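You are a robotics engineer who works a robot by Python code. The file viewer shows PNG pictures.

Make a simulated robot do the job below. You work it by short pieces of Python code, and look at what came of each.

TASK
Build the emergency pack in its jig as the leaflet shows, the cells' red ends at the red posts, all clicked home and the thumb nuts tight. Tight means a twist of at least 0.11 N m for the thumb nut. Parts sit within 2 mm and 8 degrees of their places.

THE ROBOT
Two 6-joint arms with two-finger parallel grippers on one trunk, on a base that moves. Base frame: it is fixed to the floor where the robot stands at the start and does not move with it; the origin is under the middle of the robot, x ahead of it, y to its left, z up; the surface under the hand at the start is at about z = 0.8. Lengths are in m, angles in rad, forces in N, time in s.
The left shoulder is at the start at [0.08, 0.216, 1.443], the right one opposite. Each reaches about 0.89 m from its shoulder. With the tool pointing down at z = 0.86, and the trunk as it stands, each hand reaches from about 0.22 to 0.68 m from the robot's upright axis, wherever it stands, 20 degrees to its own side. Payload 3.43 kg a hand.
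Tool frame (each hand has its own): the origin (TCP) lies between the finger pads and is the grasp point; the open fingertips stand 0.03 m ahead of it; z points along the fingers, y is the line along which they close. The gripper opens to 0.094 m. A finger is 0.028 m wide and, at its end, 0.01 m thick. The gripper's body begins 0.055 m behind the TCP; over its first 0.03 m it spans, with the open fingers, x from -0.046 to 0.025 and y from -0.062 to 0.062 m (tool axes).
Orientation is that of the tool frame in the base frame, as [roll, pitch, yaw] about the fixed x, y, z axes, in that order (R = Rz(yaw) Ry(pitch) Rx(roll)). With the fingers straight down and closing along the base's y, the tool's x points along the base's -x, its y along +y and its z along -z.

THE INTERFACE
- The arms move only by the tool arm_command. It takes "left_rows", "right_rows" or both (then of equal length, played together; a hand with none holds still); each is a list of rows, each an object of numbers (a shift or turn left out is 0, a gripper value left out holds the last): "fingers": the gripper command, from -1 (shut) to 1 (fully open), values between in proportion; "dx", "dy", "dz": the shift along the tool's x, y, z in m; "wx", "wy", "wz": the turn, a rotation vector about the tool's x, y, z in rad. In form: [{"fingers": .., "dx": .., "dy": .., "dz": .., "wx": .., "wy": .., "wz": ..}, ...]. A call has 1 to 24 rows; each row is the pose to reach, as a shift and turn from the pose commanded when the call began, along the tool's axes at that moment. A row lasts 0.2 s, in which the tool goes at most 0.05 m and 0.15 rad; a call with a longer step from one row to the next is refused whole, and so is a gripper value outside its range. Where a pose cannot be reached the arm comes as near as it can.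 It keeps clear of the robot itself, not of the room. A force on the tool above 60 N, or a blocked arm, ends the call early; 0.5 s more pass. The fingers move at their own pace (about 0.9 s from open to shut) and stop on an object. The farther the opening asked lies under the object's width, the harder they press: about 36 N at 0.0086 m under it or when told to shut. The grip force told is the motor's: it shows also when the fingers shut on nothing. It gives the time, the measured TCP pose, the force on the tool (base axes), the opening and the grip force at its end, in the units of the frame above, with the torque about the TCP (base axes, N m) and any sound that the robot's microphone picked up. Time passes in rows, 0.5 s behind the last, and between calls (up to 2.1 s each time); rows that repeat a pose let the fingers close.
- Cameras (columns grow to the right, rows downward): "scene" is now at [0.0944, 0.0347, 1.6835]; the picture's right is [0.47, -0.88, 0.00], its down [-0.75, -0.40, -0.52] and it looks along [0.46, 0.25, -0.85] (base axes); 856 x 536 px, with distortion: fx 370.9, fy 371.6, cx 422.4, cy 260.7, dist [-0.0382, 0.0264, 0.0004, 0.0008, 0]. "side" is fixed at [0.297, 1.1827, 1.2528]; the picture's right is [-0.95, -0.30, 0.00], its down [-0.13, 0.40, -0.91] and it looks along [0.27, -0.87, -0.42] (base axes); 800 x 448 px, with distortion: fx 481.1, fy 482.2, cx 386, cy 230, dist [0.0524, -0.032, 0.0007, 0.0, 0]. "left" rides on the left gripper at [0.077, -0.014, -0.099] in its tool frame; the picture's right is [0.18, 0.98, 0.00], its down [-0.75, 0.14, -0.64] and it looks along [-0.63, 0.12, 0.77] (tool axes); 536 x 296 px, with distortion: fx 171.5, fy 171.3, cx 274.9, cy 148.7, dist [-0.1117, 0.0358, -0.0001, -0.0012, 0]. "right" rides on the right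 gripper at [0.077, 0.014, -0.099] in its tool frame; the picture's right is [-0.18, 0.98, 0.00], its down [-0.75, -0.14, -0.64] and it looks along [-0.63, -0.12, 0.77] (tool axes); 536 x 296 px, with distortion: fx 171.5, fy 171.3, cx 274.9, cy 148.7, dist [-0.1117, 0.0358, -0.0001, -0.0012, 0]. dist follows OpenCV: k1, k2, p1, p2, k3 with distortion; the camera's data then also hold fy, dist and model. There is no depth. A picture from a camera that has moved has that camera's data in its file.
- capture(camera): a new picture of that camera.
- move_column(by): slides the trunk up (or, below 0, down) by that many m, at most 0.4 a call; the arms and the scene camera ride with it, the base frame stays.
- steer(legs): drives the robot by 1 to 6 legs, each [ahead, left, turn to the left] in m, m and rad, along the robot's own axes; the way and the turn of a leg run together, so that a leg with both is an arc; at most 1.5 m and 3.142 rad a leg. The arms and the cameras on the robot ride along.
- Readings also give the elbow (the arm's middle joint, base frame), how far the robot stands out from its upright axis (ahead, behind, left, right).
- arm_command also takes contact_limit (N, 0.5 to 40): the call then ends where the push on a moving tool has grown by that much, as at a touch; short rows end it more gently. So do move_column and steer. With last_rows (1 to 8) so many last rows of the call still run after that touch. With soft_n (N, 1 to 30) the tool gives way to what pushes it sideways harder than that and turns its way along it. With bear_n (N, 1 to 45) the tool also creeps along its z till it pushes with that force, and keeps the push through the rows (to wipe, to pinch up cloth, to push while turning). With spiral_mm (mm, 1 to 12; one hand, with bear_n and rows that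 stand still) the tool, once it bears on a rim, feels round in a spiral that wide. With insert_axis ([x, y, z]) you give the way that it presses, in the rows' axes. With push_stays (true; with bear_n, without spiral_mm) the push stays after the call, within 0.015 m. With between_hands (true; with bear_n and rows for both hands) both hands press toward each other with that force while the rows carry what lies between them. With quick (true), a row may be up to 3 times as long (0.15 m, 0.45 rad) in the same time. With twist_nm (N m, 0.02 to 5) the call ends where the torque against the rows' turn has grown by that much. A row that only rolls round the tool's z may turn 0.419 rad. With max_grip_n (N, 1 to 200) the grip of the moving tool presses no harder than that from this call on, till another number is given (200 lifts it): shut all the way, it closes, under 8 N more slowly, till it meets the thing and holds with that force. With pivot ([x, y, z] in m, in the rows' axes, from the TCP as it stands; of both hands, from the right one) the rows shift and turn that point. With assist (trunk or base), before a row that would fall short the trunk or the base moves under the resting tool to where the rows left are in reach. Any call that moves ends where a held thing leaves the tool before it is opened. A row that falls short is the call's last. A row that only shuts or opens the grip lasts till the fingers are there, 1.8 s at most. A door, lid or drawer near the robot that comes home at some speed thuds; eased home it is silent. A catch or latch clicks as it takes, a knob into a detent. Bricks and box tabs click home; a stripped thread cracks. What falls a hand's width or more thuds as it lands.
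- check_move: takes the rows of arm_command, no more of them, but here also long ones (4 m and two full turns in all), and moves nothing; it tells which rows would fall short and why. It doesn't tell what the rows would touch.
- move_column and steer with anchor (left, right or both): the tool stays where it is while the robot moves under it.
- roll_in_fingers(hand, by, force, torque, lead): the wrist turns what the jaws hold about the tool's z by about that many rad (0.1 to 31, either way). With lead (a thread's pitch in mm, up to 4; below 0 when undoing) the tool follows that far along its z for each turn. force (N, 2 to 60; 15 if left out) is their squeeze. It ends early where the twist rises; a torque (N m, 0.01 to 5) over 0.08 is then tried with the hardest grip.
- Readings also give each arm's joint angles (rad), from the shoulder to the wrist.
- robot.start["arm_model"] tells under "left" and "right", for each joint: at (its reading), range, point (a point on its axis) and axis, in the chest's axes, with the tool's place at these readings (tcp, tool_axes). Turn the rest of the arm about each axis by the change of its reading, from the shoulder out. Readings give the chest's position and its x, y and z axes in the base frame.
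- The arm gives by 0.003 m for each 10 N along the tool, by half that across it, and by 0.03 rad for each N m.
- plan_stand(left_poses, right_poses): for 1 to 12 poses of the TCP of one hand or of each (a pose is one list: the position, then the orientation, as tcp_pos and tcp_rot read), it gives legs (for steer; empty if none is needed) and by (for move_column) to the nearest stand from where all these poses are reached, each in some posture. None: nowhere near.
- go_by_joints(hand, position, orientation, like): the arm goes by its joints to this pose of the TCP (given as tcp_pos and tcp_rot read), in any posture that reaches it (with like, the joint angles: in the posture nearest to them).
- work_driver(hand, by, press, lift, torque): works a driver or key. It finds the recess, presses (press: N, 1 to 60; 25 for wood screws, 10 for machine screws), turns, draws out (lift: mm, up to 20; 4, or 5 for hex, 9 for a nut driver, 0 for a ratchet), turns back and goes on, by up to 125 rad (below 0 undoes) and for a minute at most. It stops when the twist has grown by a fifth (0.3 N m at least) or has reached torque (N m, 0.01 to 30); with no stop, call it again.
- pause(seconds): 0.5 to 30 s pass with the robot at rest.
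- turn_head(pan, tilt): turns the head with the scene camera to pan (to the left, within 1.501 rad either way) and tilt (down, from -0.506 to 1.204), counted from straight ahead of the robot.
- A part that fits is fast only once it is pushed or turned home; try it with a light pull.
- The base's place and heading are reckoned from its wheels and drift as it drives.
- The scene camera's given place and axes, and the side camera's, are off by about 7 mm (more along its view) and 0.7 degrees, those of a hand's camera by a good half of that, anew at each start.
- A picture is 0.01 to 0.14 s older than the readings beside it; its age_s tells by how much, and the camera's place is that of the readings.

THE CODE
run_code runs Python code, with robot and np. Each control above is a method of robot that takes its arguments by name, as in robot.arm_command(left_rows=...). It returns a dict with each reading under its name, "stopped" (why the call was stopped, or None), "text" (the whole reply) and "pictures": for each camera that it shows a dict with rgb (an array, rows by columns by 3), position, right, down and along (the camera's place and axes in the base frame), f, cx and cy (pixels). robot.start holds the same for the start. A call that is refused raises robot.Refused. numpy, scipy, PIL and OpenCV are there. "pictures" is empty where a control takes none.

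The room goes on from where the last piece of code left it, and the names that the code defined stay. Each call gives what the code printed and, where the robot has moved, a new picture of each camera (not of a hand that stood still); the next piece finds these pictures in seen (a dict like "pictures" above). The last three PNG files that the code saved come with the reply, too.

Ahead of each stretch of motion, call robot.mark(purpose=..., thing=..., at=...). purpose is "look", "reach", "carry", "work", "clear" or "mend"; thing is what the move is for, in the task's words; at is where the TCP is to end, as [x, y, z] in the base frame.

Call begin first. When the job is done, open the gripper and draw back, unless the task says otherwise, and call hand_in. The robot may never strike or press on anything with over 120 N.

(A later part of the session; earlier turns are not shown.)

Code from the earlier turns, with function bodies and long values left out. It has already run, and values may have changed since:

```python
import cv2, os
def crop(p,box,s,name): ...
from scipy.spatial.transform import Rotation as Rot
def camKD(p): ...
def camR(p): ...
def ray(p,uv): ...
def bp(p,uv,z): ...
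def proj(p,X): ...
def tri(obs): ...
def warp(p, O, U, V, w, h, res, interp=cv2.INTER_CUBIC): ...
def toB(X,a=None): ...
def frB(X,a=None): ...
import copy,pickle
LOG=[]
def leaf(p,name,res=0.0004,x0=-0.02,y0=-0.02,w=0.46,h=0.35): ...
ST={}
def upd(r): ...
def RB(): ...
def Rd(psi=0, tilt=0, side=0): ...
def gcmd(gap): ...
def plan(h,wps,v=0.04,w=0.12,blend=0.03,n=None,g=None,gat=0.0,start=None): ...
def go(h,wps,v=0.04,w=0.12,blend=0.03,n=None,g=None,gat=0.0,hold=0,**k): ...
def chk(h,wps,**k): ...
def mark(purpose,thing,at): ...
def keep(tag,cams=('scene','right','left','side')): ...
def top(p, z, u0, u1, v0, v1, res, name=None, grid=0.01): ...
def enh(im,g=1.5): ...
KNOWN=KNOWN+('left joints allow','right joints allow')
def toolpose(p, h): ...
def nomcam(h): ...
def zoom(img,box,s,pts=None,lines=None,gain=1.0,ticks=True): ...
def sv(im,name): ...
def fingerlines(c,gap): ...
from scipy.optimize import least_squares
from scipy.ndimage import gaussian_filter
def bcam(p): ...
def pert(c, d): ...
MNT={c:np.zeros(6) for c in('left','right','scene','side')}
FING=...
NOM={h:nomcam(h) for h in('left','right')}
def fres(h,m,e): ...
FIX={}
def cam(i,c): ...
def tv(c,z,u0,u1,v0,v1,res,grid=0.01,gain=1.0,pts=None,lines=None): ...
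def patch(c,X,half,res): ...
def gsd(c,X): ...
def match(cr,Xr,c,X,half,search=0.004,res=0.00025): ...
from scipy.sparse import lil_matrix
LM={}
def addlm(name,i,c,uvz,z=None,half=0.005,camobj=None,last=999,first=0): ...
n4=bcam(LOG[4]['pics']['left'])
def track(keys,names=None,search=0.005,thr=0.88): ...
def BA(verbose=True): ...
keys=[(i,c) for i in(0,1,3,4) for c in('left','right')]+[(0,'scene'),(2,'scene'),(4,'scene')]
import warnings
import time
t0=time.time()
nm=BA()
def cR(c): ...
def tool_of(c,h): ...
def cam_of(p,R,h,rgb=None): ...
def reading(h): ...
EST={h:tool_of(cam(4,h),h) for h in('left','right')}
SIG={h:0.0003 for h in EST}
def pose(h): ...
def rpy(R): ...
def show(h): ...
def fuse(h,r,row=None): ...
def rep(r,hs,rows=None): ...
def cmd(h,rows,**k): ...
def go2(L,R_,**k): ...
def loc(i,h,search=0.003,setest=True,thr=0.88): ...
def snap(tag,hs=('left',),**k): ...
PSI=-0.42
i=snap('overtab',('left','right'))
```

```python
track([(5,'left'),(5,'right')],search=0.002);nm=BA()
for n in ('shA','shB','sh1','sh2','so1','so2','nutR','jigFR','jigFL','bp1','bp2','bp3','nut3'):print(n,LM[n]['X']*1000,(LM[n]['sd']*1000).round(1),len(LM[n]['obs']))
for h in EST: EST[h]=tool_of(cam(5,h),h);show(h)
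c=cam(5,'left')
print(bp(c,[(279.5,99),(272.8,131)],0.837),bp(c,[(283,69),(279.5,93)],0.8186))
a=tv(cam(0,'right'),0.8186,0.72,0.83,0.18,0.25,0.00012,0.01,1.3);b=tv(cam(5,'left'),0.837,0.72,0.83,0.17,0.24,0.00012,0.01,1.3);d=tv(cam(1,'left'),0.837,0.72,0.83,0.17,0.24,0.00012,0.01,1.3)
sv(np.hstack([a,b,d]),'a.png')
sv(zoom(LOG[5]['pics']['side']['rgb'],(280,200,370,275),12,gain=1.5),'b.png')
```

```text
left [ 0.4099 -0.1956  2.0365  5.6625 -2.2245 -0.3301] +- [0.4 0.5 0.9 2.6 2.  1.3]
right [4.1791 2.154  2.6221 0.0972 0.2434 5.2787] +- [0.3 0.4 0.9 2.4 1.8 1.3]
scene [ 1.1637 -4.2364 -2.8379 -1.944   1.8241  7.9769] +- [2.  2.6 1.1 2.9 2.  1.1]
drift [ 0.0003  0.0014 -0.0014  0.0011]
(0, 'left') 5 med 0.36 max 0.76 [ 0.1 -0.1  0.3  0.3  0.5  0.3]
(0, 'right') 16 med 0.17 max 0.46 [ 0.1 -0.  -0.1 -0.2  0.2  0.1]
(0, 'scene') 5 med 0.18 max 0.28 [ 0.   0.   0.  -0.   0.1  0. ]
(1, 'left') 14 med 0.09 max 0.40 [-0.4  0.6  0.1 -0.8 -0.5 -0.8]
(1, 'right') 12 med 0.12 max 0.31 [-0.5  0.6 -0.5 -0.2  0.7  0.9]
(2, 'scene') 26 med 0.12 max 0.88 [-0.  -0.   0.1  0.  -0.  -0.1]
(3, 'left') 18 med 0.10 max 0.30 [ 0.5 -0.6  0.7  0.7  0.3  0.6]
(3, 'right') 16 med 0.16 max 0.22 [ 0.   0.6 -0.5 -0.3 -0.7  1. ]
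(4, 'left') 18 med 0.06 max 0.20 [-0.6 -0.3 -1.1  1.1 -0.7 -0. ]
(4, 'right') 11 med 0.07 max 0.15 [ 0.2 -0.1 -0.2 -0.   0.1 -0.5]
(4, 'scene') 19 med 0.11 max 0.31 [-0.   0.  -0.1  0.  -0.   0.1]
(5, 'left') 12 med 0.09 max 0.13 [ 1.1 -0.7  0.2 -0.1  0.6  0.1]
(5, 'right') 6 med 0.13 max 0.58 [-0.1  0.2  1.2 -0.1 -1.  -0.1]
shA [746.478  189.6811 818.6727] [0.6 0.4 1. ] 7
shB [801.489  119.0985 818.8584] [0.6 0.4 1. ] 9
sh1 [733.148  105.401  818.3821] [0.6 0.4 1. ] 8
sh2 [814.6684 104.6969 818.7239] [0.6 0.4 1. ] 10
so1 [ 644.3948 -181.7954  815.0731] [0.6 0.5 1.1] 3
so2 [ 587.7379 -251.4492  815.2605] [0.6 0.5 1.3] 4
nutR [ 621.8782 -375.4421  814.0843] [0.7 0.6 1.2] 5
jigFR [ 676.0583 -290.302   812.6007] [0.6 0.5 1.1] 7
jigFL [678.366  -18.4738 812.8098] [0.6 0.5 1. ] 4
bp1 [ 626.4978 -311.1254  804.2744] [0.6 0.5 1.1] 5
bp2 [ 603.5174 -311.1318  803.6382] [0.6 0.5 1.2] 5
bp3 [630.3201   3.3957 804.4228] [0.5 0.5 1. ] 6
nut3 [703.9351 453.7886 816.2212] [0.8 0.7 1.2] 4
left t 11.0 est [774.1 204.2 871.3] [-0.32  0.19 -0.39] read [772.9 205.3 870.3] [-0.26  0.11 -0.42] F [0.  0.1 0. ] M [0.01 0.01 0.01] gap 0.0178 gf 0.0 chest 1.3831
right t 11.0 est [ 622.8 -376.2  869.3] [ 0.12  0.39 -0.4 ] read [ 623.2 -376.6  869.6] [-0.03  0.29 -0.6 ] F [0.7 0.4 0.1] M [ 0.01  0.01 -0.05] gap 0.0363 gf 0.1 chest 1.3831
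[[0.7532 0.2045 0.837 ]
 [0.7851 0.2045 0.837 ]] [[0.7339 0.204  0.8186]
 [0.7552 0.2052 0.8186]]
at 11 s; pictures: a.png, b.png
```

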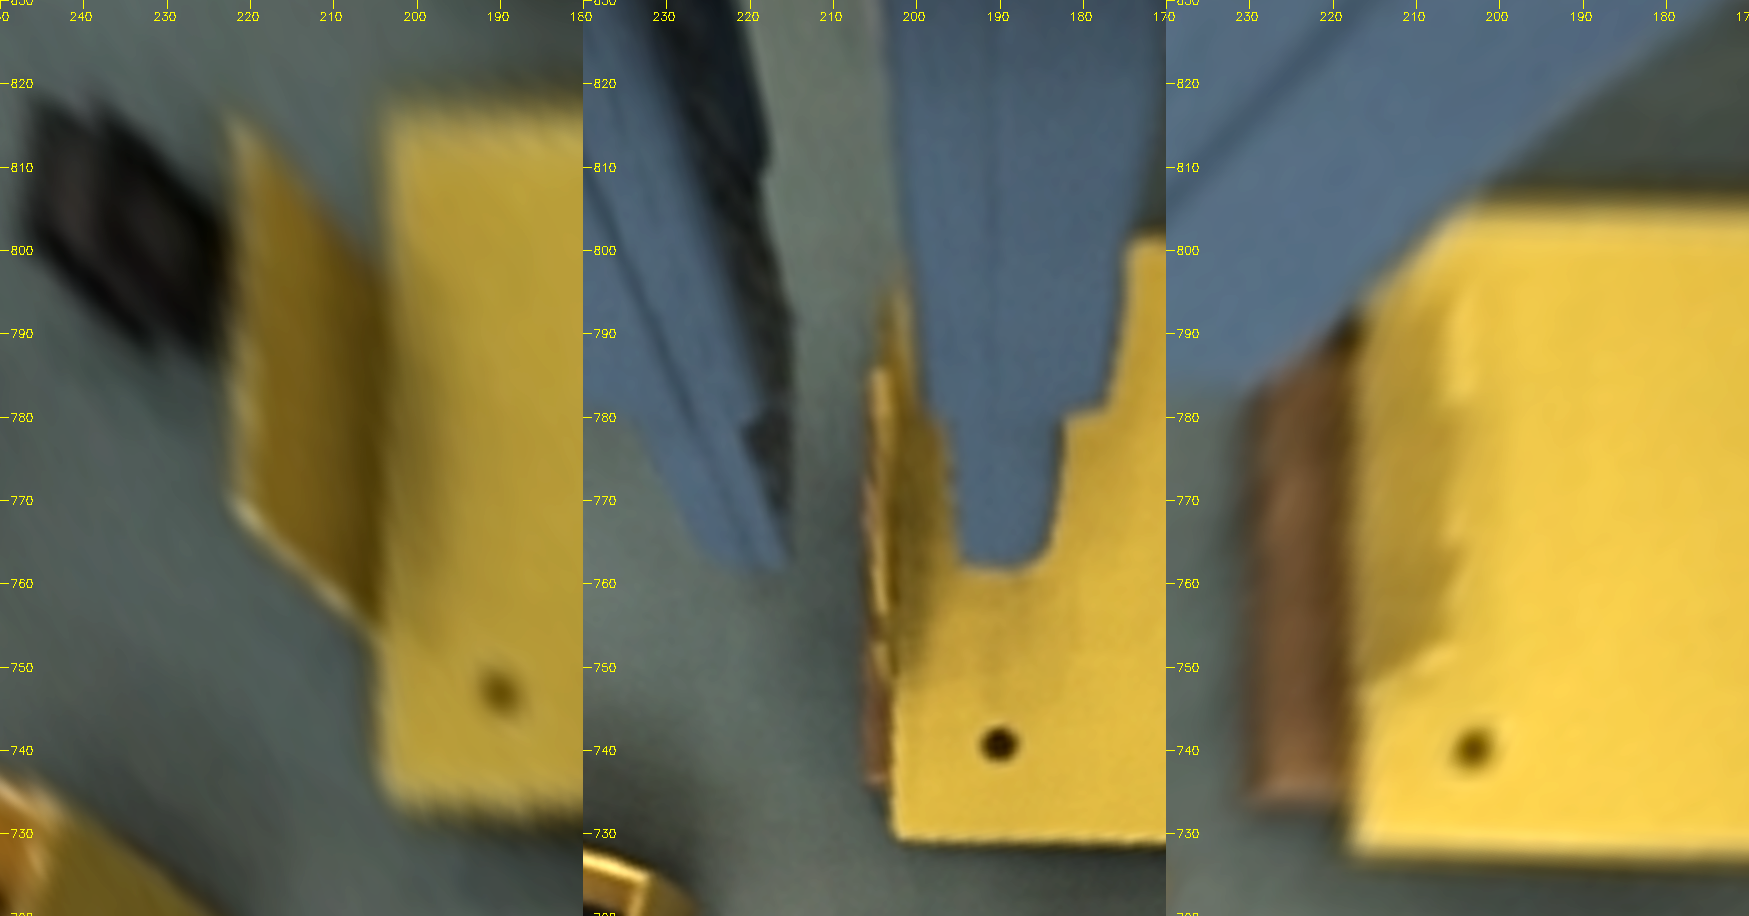

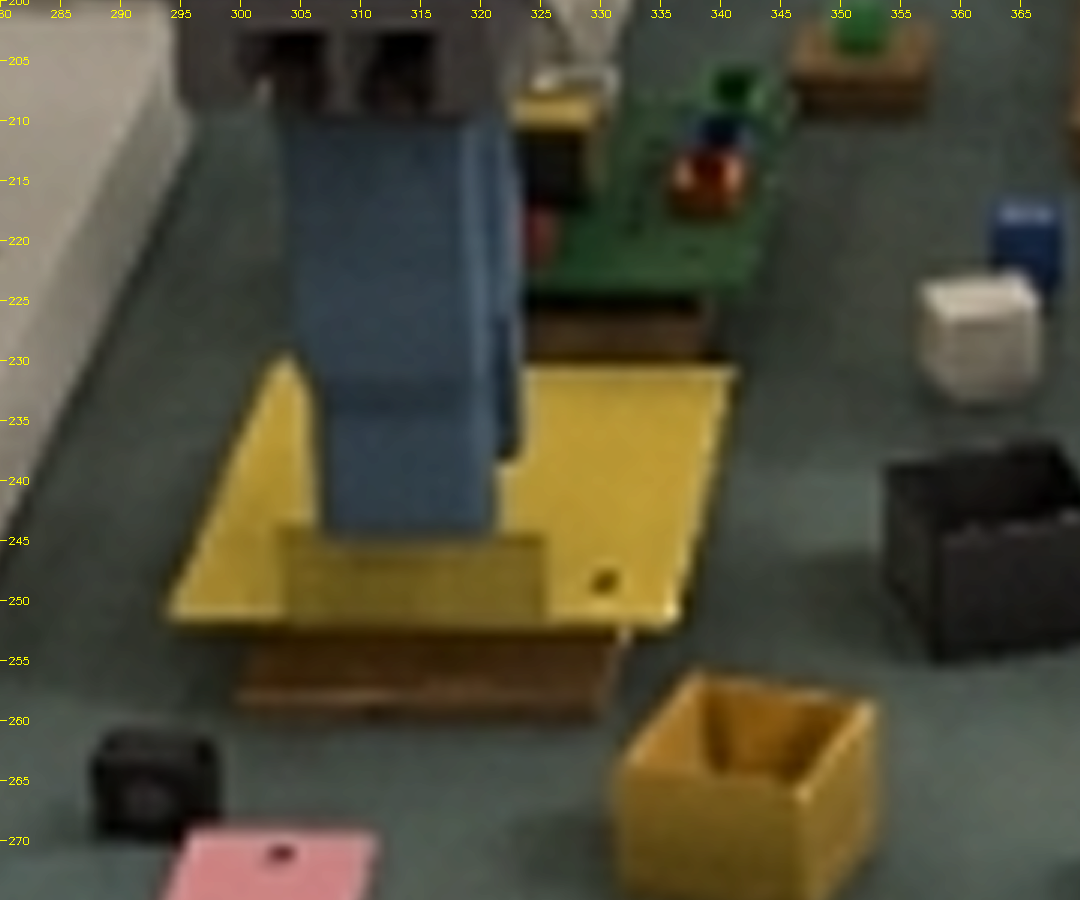

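```python
def grip(h,gap=None,**k):
    return cmd(h,[dict(fingers=-1.0 if gap is None else gcmd(gap))],**k)
def rel(h,d,R=None): return (EST[h][0]+np.array(d,float),R)
def retire(names,i):
    for n in names: LM[n]['last']=i
mark('reach','insulator sheet',[0.7745,0.2042,0.8525])
r=go('left',[([0.7745,0.2042,0.8525],None)],v=0.012)
r=grip('left')
i=snap('tabgrip',hs=())
retire(['shA','shB','sh1','sh2'],5)
sv(zoom(cam(i,'left')['rgb'],(130,0,350,170),7),'a.png')
```

```text
left t 11.9 est [774.3 203.7 852.2] [-0.28  0.19 -0.4 ] read [773.  203.1 851.6] [-0.26  0.11 -0.42] F [-0.3  0.5  0.1] M [ 0.02 -0.02  0.05] gap 0.0178 gf 0.1 chest 1.3831
left t 12.7 est [774.2 203.4 852. ] [-0.26  0.19 -0.4 ] read [773.2 203.1 851.4] [-0.26  0.11 -0.42] F [-0.3 -0.1  0.2] M [-0.01  0.    0.01] gap 0.0001 gf 35.9 chest 1.3831
log 6 tabgrip
at 13 s; pictures: scene, left, side, a.png
```

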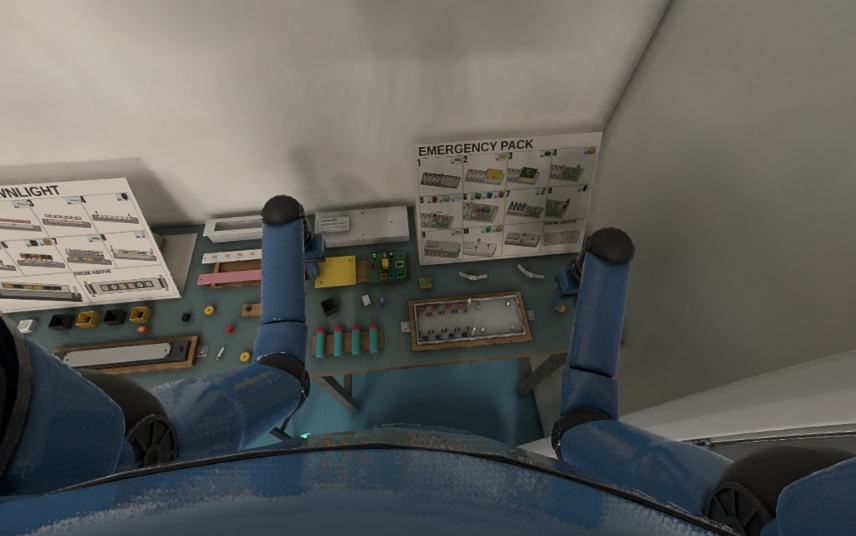

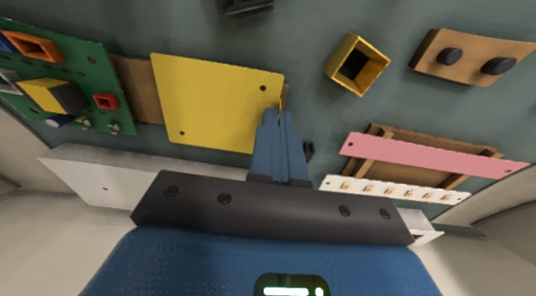

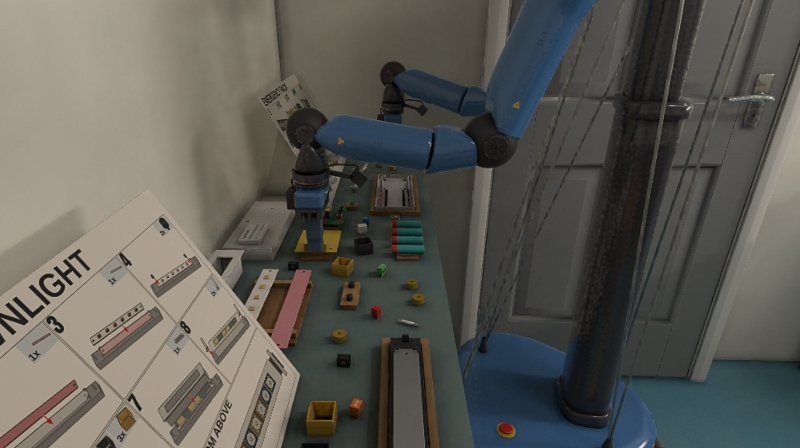

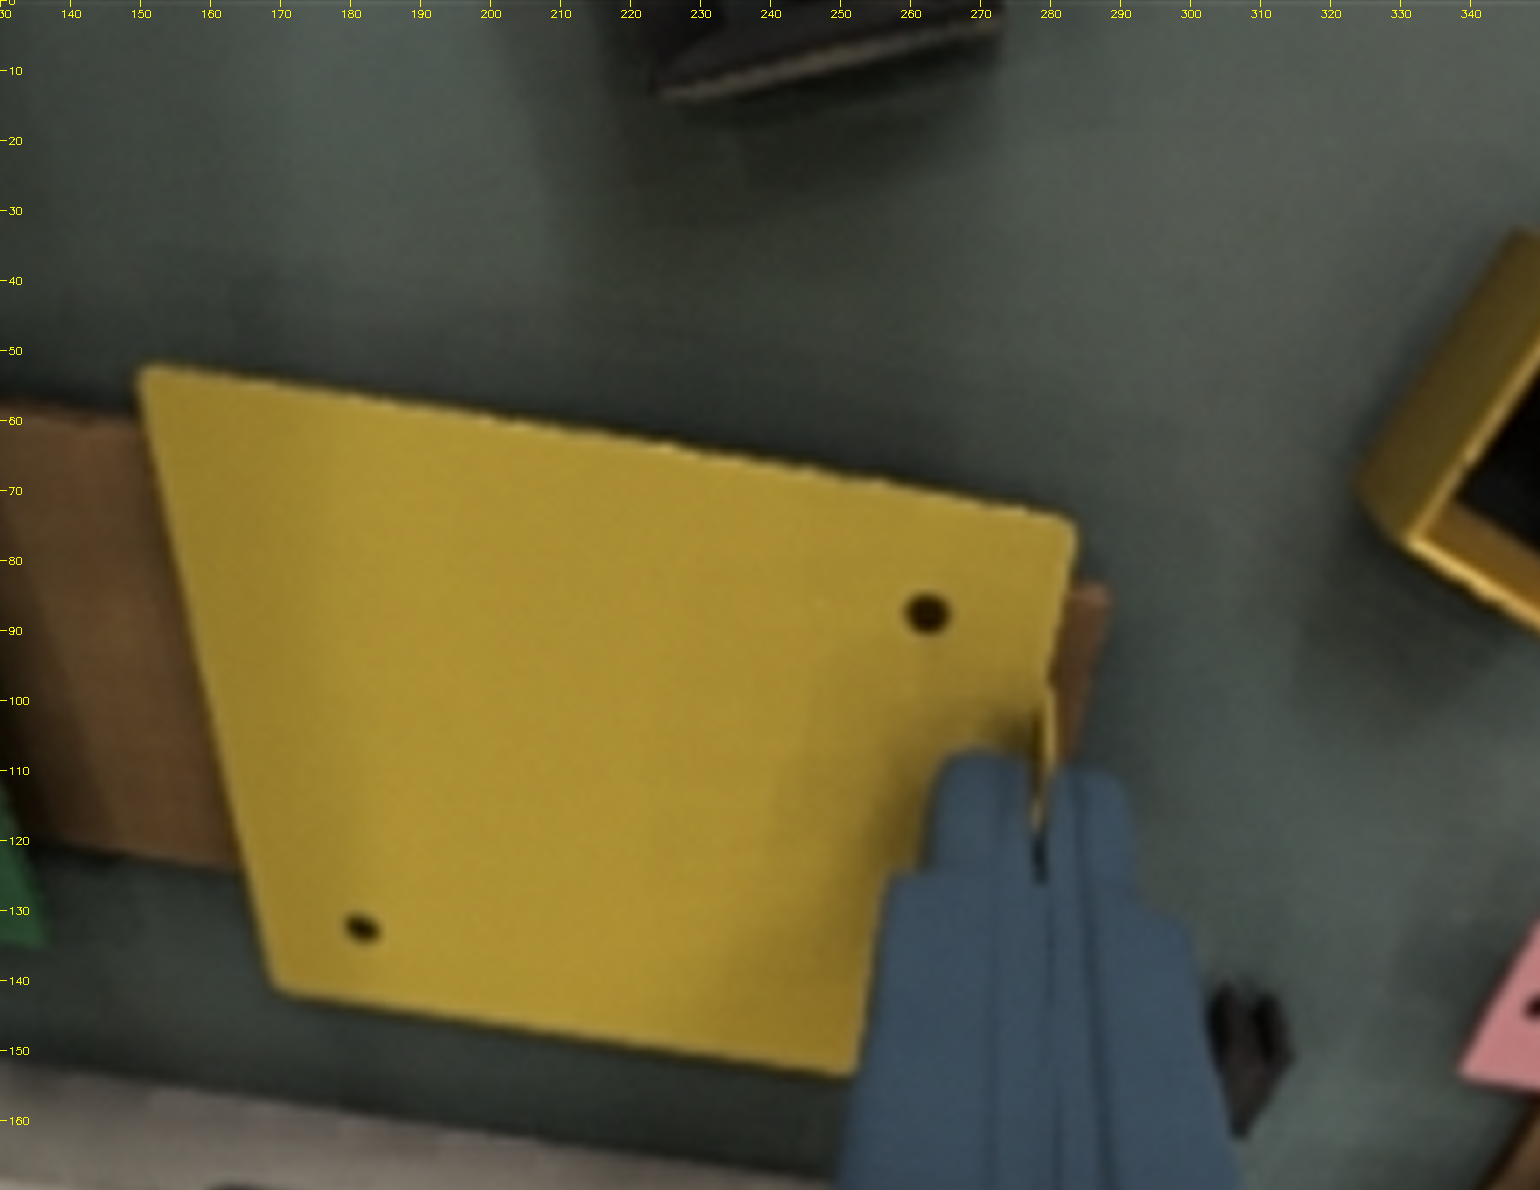

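```python
loc(6,'left')
def blob(img,px,rad=6,dark=True,ch=None):
    g=img.astype(float).mean(2) if ch is None else img.astype(float)@np.array(ch,float)
    px=np.array(px,float)
    for _ in range(3):
        x0,y0=int(round(px[0])),int(round(px[1]));Y,X=np.mgrid[y0-rad:y0+rad+1,x0-rad:x0+rad+1]
        w=g[Y,X];ring=np.hypot(X-px[0],Y-px[1]);bg=np.median(w[(ring>rad-1.5)&(ring<=rad+.5)])
        w=(bg-w) if dark else (w-bg);w=np.clip(w-0.25*w[ring<rad].max(),0,None)*(ring<rad)
        px=np.array([(w*X).sum(),(w*Y).sum()])/w.sum()
    return px
c=cam(6,'left');hA=blob(c['rgb'],(262.4,87.6));hB=blob(c['rgb'],(181.7,132.6));print(hA,hB,bp(c,[hA,hB],0.8187))
def totool(X,h='left',P_=None):
    p,R=P_ or EST[h];return (np.array(X)-p)@R
def fromtool(x,h='left',P_=None):
    p,R=P_ or EST[h];return np.array(x)@R.T+p
SH=totool(bp(c,[hA,hB],0.8187));print(SH)
mark('carry','insulator sheet',[0.616,-0.167,0.85])
r=go('left',[rel('left',[0,0,0.025]),rel('left',[-0.005,-0.012,0.055])],v=0.025)
i=snap('sheetlift')
c=cam(i,'left');print(blob(c['rgb'],hA),blob(c['rgb'],hB))
```

```text
loc left {'pinkR': 0.1, 'covL': 0.1, 'pk1': 0.1, 'pk2': 0.2, 'cap': 0.1, 'pinkL': 0.1} shift [ 0.6 -0.3 -0.2] -> [774.8 203.1 851.8] [-0.3   0.16 -0.39]
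[262.4873  87.7283] [181.6196 132.6255] [[0.7466 0.1886 0.8187]
 [0.8022 0.1178 0.8187]]
[[ 0.028  -0.0146  0.0333]
 [-0.028  -0.0849  0.0335]]
left t 14.0 est [769.6 191.3 907. ] [-0.26  0.14 -0.39] read [768.9 190.9 906.8] [-0.26  0.11 -0.42] F [-0.1  0.3 -0.3] M [ 0.02 -0.01 -0.01] gap 0.0001 gf 35.6 chest 1.3831
log 7 sheetlift
loc left {'pinkR': 0.1, 'covN': 0.1, 'covL': 0.1, 'pk1': 0.1, 'pk2': 0.2, 'cap': 0.1, 'led1': 0.0, 'nut3': 0.1, 'pinkL': 0.1, 'ledh': 0.2, 'kb2': 0.1} shift [-1.   0.4  0.4] -> [768.6 191.6 907.4] [-0.24  0.2  -0.38]
[261.9261  87.4662] [181.8428 132.6188]
at 14 s; pictures: scene, left, side
```

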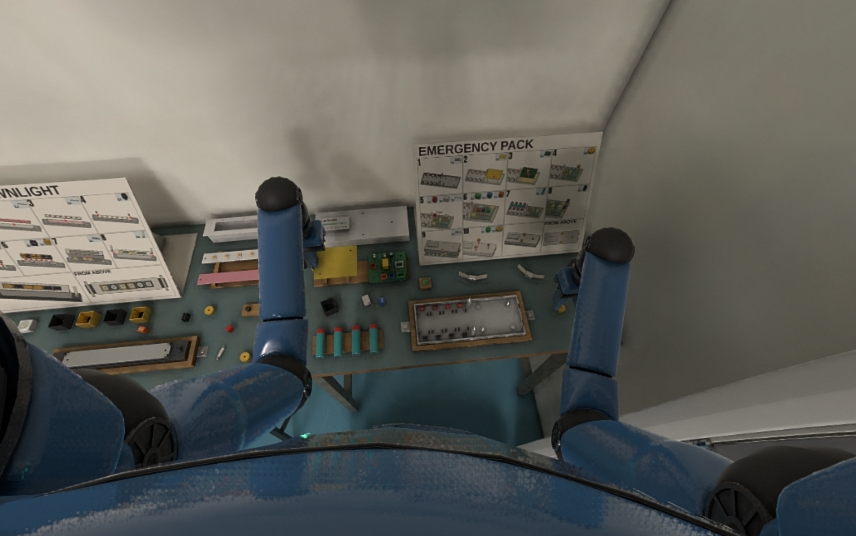

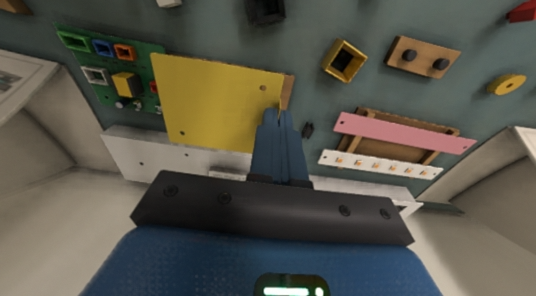

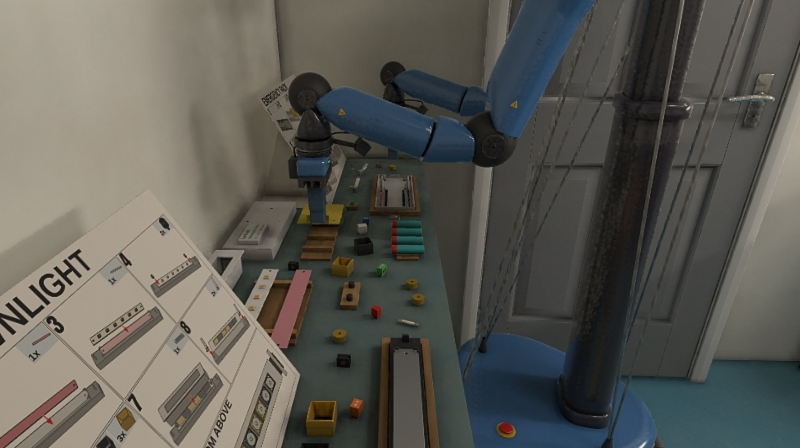

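```python
RL=Rd(PSI)
chk('left',[([0.64,-0.105,0.90],None),([0.6162,-0.1668,0.875],None),([0.6162,-0.1668,0.848],None)])
r=go('left',[([0.70,0.04,0.915],None),([0.64,-0.105,0.897],None)])
i=snap('sheetjig')
c=cam(i,'left');print(blob(c['rgb'],hA),blob(c['rgb'],hB))
sv(tv(c,0.815,0.55,0.7,-0.32,0.02,0.00022,0.01,1.1),'a.png')
```

```text
every row is in reach
left t 16.7 est [ 639.9 -105.   895.9] [-0.26  0.15 -0.35] read [ 640.1 -104.8  896.1] [-0.26  0.11 -0.31] F [ 0.1 -0.7 -1. ] M [-0.01 -0.01 -0.02] gap 0.0001 gf 35.9 chest 1.3831
log 8 sheetjig
loc left {'pk1': 0.2, 'jigFR': 0.1, 'jigFL': 0.8, 'bp1': 0.6, 'bp2': 0.3, 'st1': 0.4, 'st3': 0.4, 'jigNL': 2.1, 'bp3': 0.5, 'bp4': 0.5} shift [-0.4  0.6 -0. ] -> [ 639.5 -104.5  895.8] [-0.28  0.17 -0.35]
[263.1904  89.3728] [181.7131 132.6853]
at 17 s; pictures: scene, left, side, a.png
```

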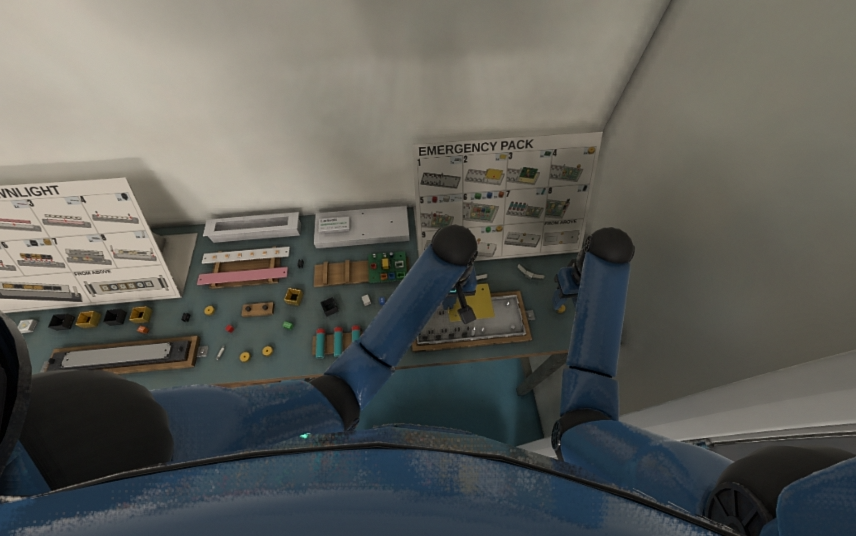

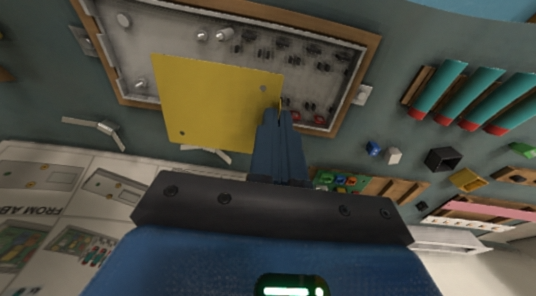

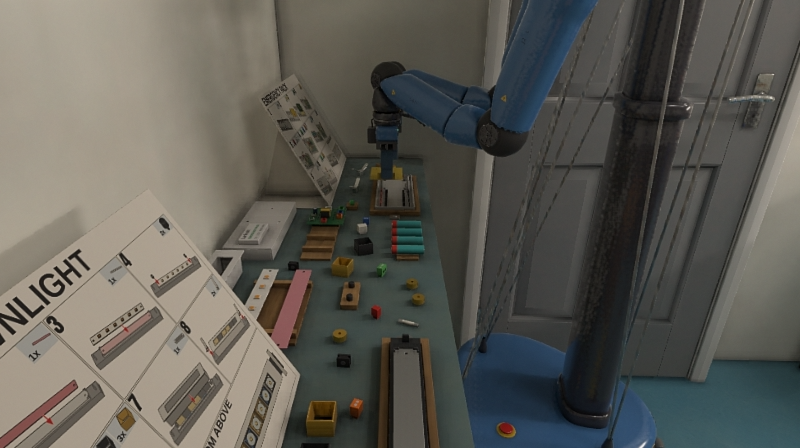

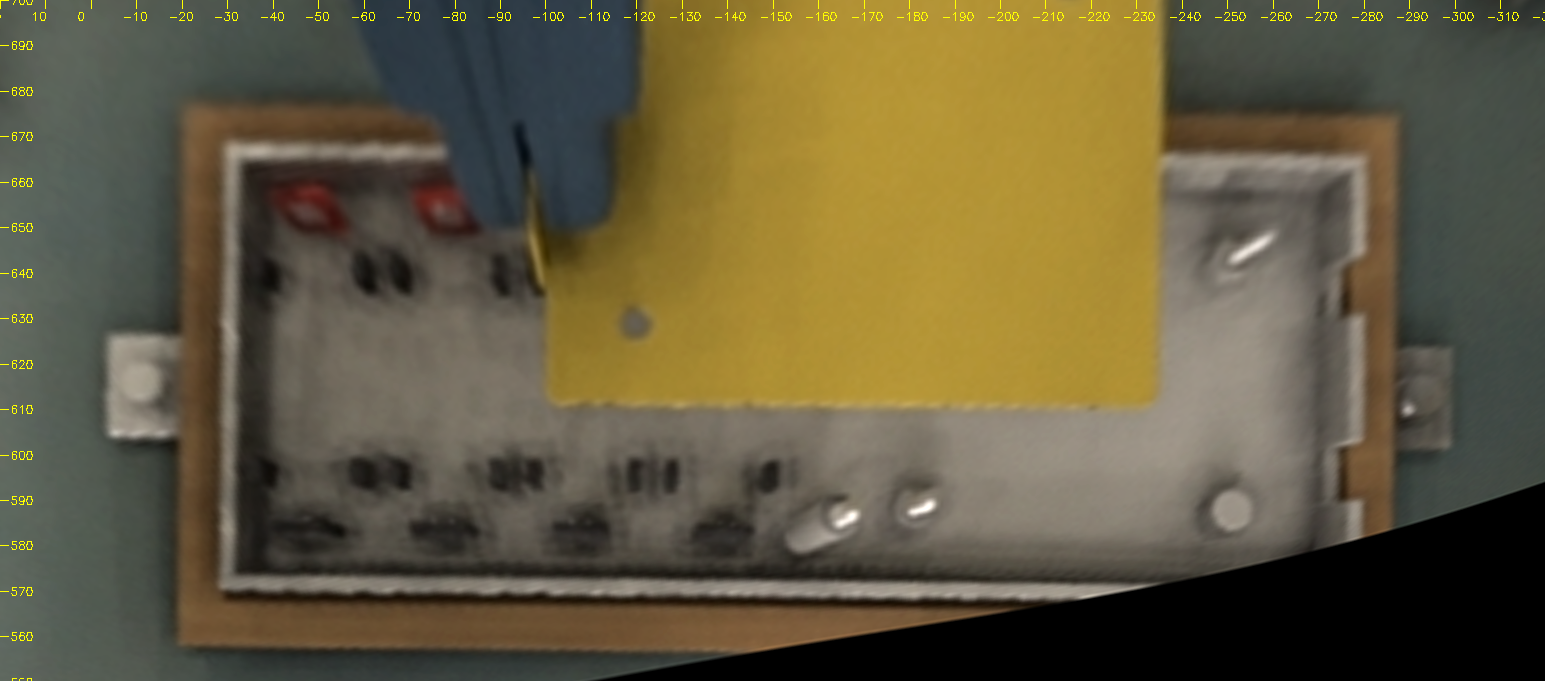

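```python
del LM['jigNL']
for nm,u,v,z,hf in [('jigNL',.558,-.0195,.8127,.005),('boltL',.6158,-.0112,.807,.005),('wallNL',.570,-.0295,.82,.004),('wallFL',.6675,-.031,.82,.004),('wallFR',.665,-.279,.82,.003)]:
    addlm(nm,8,'left',[u,v,.815],z,hf)
addlm('jigNR',5,'right',[.5555,-.2895,.815],.8127,.004)
addlm('boltR',5,'right',[.612,-.3048,.815],.807,.005)
addlm('wallNR',5,'right',[.5685,-.274,.815],.82,.003)
allk=[(i,c) for i in(0,1,3,4,5,8) for c in('left','right') if not(i==8 and c=='right')]+[(0,'scene'),(2,'scene'),(4,'scene'),(8,'scene')]
track(allk,search=0.003,thr=0.85);BA(False);track(allk,search=0.002,thr=0.85);nm=BA()
for n in nm:
    if LM[n]['X'][1]<0.01:print(n,LM[n]['X']*1000,(LM[n]['sd']*1000).round(1),list(LM[n]['obs']))
EST['left']=tool_of(cam(8,'left'),'left');show('left')
def cross(X,s=0.002): 
    X=np.array(X,float);return [[X-[s,0,0],X+[s,0,0]],[X-[0,s,0],X+[0,s,0]]]
def views(keys,X,z,half=0.015,res=0.0001,gain=1.3,lines=None,pts=None,grid=0.005):
    return np.hstack([tv(cam(*k),z,X[0]-half,X[0]+half,X[1]-half,X[1]+half,res,grid,gain,pts,lines) for k in keys])
SA=np.array([0.5884,-0.1813]);SB=np.array([0.6439,-0.2519])
ks=[(8,'left'),(0,'right'),(3,'right'),(4,'right'),(5,'right')]
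sv(np.vstack([views(ks,S,0.815,pts=[[*S,0.815],[*S,0.827]]) for S in(SA,SB,LM['so2']['X'][:2])]),'a.png')
```

```text
left [ 0.3214 -0.1927  2.208   5.8296 -1.3271 -0.6069] +- [0.3 0.4 0.8 2.1 1.5 1.1]
right [ 4.0883  1.8813  2.9421 -1.3066  0.7104  4.9723] +- [0.3 0.4 0.8 2.1 1.4 1.2]
scene [ 1.0175 -5.5457 -2.7299 -3.0629  1.9082  7.5697] +- [1.7 2.2 1.  2.4 1.7 1. ]
drift [ 0.0002  0.0022 -0.0027  0.001 ]
(0, 'left') 7 med 0.18 max 0.74 [-0.2  0.   0.3  0.2  1.2  1.2]
(0, 'right') 20 med 0.21 max 0.88 [ 0.1 -0.1 -0.2 -0.1  0.6 -0.1]
(0, 'scene') 6 med 0.18 max 0.38 [-0. -0. -0.  0.  0. -0.]
(1, 'left') 14 med 0.11 max 0.39 [-0.5  0.6  0.3 -0.8 -0.4 -0.9]
(1, 'right') 14 med 0.15 max 0.33 [-0.4  0.6 -0.5 -0.1  0.9  1.1]
(2, 'scene') 31 med 0.12 max 0.58 [-0.  -0.   0.1  0.  -0.  -0.2]
(3, 'left') 19 med 0.09 max 0.31 [ 0.3 -0.6  1.   0.6  0.6  0.6]
(3, 'right') 18 med 0.13 max 0.27 [-0.1  0.6 -0.4 -0.5 -0.8  0.9]
(4, 'left') 18 med 0.07 max 0.16 [-0.8 -0.2 -0.9  1.  -0.2  0.1]
(4, 'right') 13 med 0.07 max 0.22 [ 0.1 -0.   0.  -0.1 -0.  -0.5]
(4, 'scene') 25 med 0.12 max 0.56 [ 0.   0.1 -0.1 -0.1  0.   0.1]
(5, 'left') 12 med 0.08 max 0.13 [ 1.  -0.7  0.5 -0.1  1.1  0.3]
(5, 'right') 9 med 0.14 max 0.81 [-0.5  0.2  1.2 -0.2 -1.6 -0.1]
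(6, 'left') 6 med 0.07 max 0.09 [ 0.8  0.5  0.  -0.6 -0.6 -0.6]
(7, 'left') 11 med 0.09 max 0.15 [-0.1 -0.7 -0.6  1.4 -1.   0.1]
(8, 'left') 15 med 0.15 max 0.33 [ 0.8  0.2 -0.4 -0.6  0.1 -0.8]
(8, 'scene') 23 med 0.15 max 0.42 [ 0. -0. -0.  0. -0.  0.]
covL [903.0991   5.4156 828.0588] [0.7 0.4 1. ] [(4, 'left'), (6, 'left'), (7, 'left'), (1, 'left'), (1, 'right'), (3, 'left'), (5, 'left'), (4, 'scene'), (8, 'scene')]
so1 [ 644.782  -181.9936  814.4599] [0.5 0.4 1. ] [(3, 'right'), (4, 'right'), (5, 'right')]
so2 [ 588.2014 -251.7037  814.5418] [0.5 0.4 1. ] [(3, 'right'), (0, 'right'), (4, 'right'), (8, 'left'), (2, 'scene'), (4, 'scene')]
nutR [ 622.3892 -376.0158  813.1678] [0.6 0.6 1.1] [(3, 'right'), (1, 'right'), (4, 'right'), (5, 'right'), (0, 'scene')]
jigFR [ 676.6693 -290.6206  811.8585] [0.6 0.4 1. ] [(3, 'right'), (0, 'right'), (1, 'right'), (4, 'right'), (5, 'right'), (8, 'left'), (2, 'scene'), (4, 'scene'), (8, 'scene')]
jigFL [678.7891 -18.8108 812.5254] [0.5 0.5 0.9] [(3, 'right'), (4, 'right'), (8, 'left'), (2, 'scene'), (4, 'scene')]
bp1 [ 627.0634 -311.4542  803.258 ] [0.6 0.5 1. ] [(3, 'right'), (1, 'right'), (4, 'right'), (5, 'right'), (8, 'left'), (2, 'scene'), (8, 'scene')]
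bp2 [ 604.0298 -311.5847  802.9645] [0.6 0.5 1. ] [(3, 'right'), (1, 'right'), (4, 'right'), (5, 'right'), (8, 'left'), (2, 'scene'), (8, 'scene')]
st1 [ 730.5485 -148.886   828.3479] [0.5 0.3 0.9] [(3, 'right'), (0, 'right'), (1, 'right'), (4, 'right'), (5, 'right'), (8, 'left'), (2, 'scene'), (4, 'scene')]
st2 [ 716.1691 -214.0146  827.82  ] [0.6 0.4 1. ] [(3, 'right'), (0, 'right'), (1, 'right'), (2, 'scene'), (4, 'scene'), (8, 'scene')]
st3 [ 699.5038 -351.1712  827.6478] [0.6 0.6 1. ] [(3, 'right'), (1, 'right'), (4, 'right'), (8, 'left'), (0, 'scene'), (2, 'scene'), (8, 'scene')]
jigNR [ 555.7578 -288.3477  810.6059] [0.6 0.5 1.1] [(5, 'right'), (0, 'right'), (2, 'scene'), (8, 'scene')]
bp3 [630.6681   3.4692 803.4818] [0.5 0.4 0.9] [(0, 'right'), (0, 'left'), (3, 'right'), (8, 'left'), (0, 'scene'), (2, 'scene'), (4, 'scene')]
bp4 [607.6988   4.1236 802.287 ] [0.5 0.4 1. ] [(0, 'right'), (0, 'left'), (8, 'left'), (0, 'scene'), (2, 'scene'), (4, 'scene')]
jigNL [557.9095 -17.1213 810.3643] [0.5 0.5 1.1] [(8, 'left'), (0, 'right'), (2, 'scene'), (4, 'scene')]
boltL [618.1411  -6.5272 806.6095] [0.5 0.4 0.9] [(8, 'left'), (0, 'left'), (0, 'right'), (0, 'scene'), (2, 'scene')]
wallNL [569.745  -31.2598 818.0416] [0.5 0.4 1.1] [(8, 'left'), (0, 'right'), (0, 'scene'), (2, 'scene'), (4, 'scene'), (8, 'scene')]
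wallFL [665.1577 -32.7407 819.1976] [0.5 0.4 0.9] [(8, 'left'), (0, 'left'), (3, 'right'), (4, 'right'), (2, 'scene'), (4, 'scene')]
wallFR [ 663.0928 -275.6831  818.4061] [0.6 0.4 1. ] [(8, 'left'), (0, 'left'), (0, 'right'), (1, 'right'), (3, 'right'), (4, 'right'), (5, 'right'), (2, 'scene'), (4, 'scene'), (8, 'scene')]
wallNR [ 568.1649 -276.4526  817.96  ] [0.5 0.5 1. ] [(5, 'right'), (0, 'right'), (2, 'scene'), (4, 'scene'), (8, 'scene')]
left t 16.7 est [ 639.5 -104.5  895.7] [-0.28  0.13 -0.34] read [ 640.1 -104.8  896.1] [-0.26  0.11 -0.31] F [ 0.1 -0.7 -1. ] M [-0.01 -0.01 -0.02] gap 0.0001 gf 35.9 chest 1.3831
Traceback (most recent call last):
  File "code20", line 19, in <module>
    sv(np.vstack([views(ks,S,0.815,pts=[[*S,0.815],[*S,0.827]]) for S in(SA,SB,LM['so2']['X'][:2])]),'a.png')
       ~~~~~~~~~^^^^^^^^^^^^^^^^^^^^^^^^^^^^^^^^^^^^^^^^^^^^^^^^^^^^^^^^^^^^^^^^^^^^^^^^^^^^^^^^^^^^
ValueError: all the input array dimensions except for the concatenation axis must match exactly, but along dimension 1, the array at index 0 has size 1495 and the array at index 1 has size 1500
at 17 s; pictures: none, as the robot has not moved
```

```python
def warp(p,O,U,V,w,h,res,interp=cv2.INTER_CUBIC):
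    W,H=int(round(w/res)),int(round(h/res))
    i,j=np.meshgrid(np.arange(W),np.arange(H))
    X=np.array(O)+res*(i[...,None]*np.array(U)+j[...,None]*np.array(V))
    uv=proj(p,X.reshape(-1,3)).reshape(H,W,2).astype(np.float32)
    return cv2.remap(p['rgb'],uv[...,0],uv[...,1],interp)
# tray frame from the standoffs and the walls
e1=LM['wallFL']['X']-LM['wallFR']['X'];e2=LM['wallNL']['X']-LM['wallNR']['X'];e3=LM['jigFL']['X']-LM['jigFR']['X']
print([np.degrees(-e[0]/e[1]) for e in(e1,e2,e3)])
C0=(LM['so1']['X']+LM['so2']['X'])/2;d=LM['so1']['X']-LM['so2']['X'];print(C0,d)
PSI=-0.45
Rj=Rot.from_euler('z',PSI,degrees=True).as_matrix();print(Rj.T@d)
SA=C0+Rj@[-0.028,0.035,0];SB=C0+Rj@[0.028,-0.035,0];print(SA,SB)
sv(np.vstack([views(ks,S,0.8145,pts=[[*S[:2],0.8145],[*S[:2],0.827]]) for S in(SA,SB,LM['so2']['X'])]),'a.png')
```

```text
[np.float64(-0.48699562775631194), np.float64(-0.36921923132648415), np.float64(-0.4468465713160069)]
[ 0.6165 -0.2168  0.8145] [ 0.0566  0.0697 -0.0001]
[ 0.056   0.0702 -0.0001]
[ 0.5888 -0.1816  0.8145] [ 0.6442 -0.2521  0.8145]
at 17 s; pictures: a.png
```

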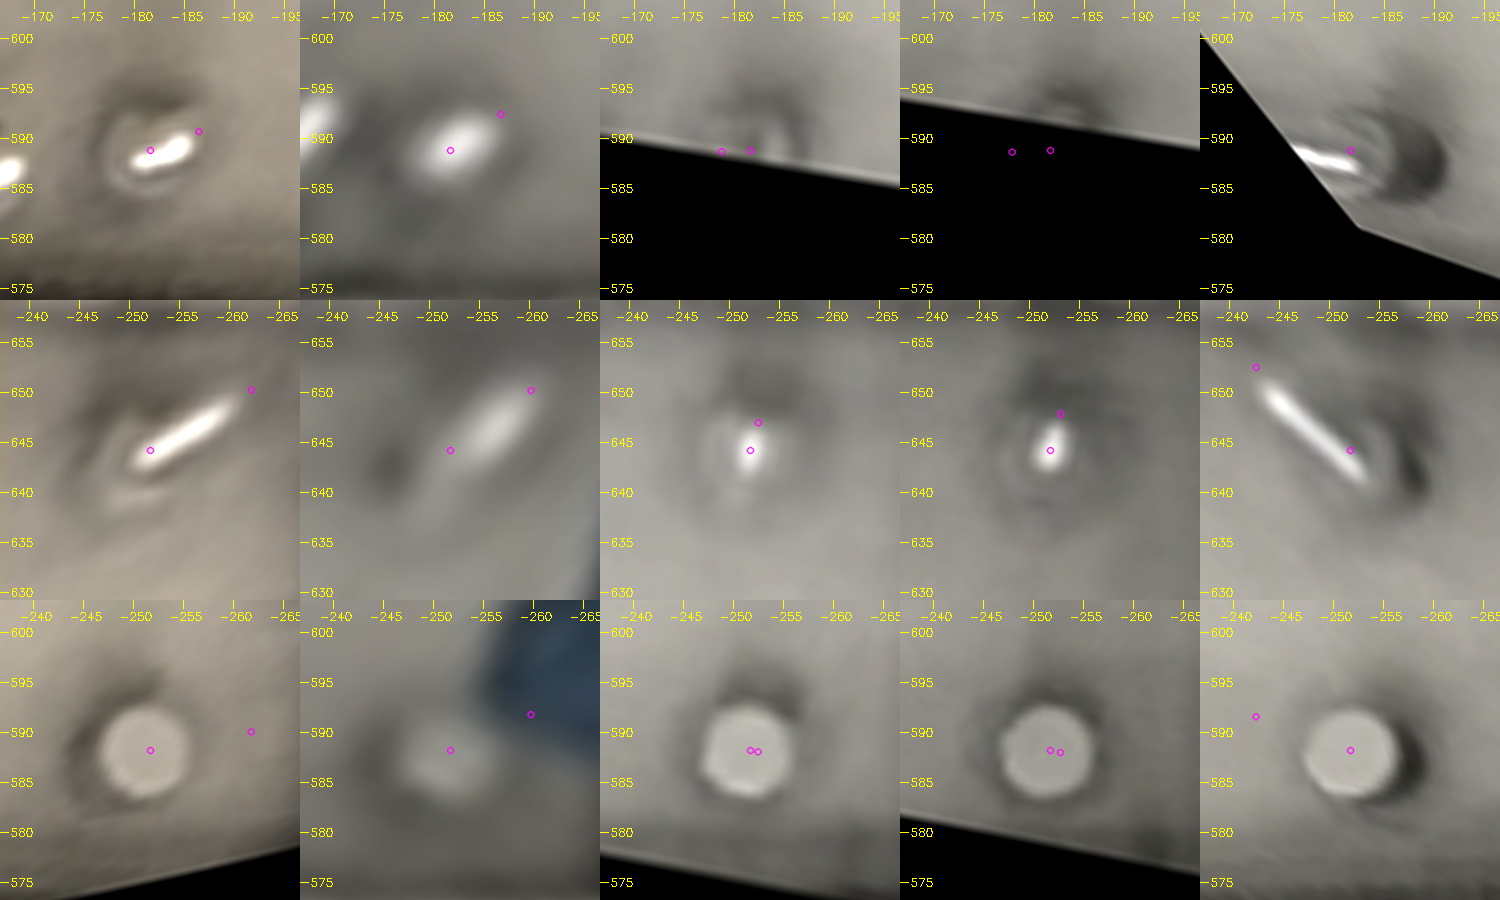

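```python
SA=np.array([0.5886,-0.1814,0.8145]);SB=np.array([0.6440,-0.2519,0.8145])
def fit2(xs,Ss,h='left'):
    # tool pose (yaw about the vertical and shift) that puts tool points xs over targets Ss
    p,R=EST[h];a=(xs@R.T)[:,:2];b=np.array(Ss)[:,:2]
    da,db=a[1]-a[0],b[1]-b[0];ang=np.arctan2(db[1],db[0])-np.arctan2(da[1],da[0]);ang=(ang+np.pi)%(2*np.pi)-np.pi
    R2=Rot.from_euler('z',ang).as_matrix()@R
    return np.mean(Ss,0)-(xs@R2.T).mean(0),R2,np.degrees(ang)
SH=totool(bp(cam(6,'left'),[hA,hB],0.8183),P_=tool_of(cam(6,'left'),'left'));print(SH)
pt,Rt,ang=fit2(SH,[SA,SB]);print(pt,ang)
r=go('left',[(pt+[0,0,0.043],Rt),(pt+[0,0,0.0185],Rt)],v=0.025,blend=0.012)
i=snap('sheetover')
c=cam(i,'left');print(fromtool(SH))
sv(np.vstack([views([(i,'left'),(i,'right')],S,0.83,half=0.03,res=0.00012,pts=[[*S[:2],0.8145],[*S[:2],0.827],[*S[:2],0.833]]) for S in(SA,SB)]),'a.png')
sv(zoom(cam(i,'right')['rgb'],(340,0,536,140),7,gain=1.4),'b.png')
```

```text
[[ 0.0278 -0.0145  0.0336]
 [-0.0281 -0.0848  0.0337]]
[ 0.6166 -0.1668  0.8479] -0.01872410318812642
left t 18.4 est [ 616.8 -166.9  866.5] [-0.28  0.16 -0.38] read [ 616.6 -166.7  866.1] [-0.26  0.11 -0.42] F [ 0.1 -0.   0.1] M [ 0.01 -0.    0.  ] gap 0.0001 gf 36.3 chest 1.3831
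log 9 sheetover
loc left {'pk1': 0.2, 'pk2': 0.3, 'nutR': 0.2, 'jigFR': 0.2, 'bp1': 0.2, 'bp2': 0.4, 'st3': 0.7, 'bp3': 0.1, 'bp4': 0.6, 'boltL': 0.2, 'wallNL': 0.1, 'wallNR': 0.8} shift [-0.1 -0.  -0.5] -> [ 616.7 -166.9  866. ] [-0.2   0.12 -0.38]
[[ 0.5887 -0.1814  0.8325]
 [ 0.6442 -0.252   0.8326]]
at 18 s; pictures: scene, left, side, a.png, b.png
```

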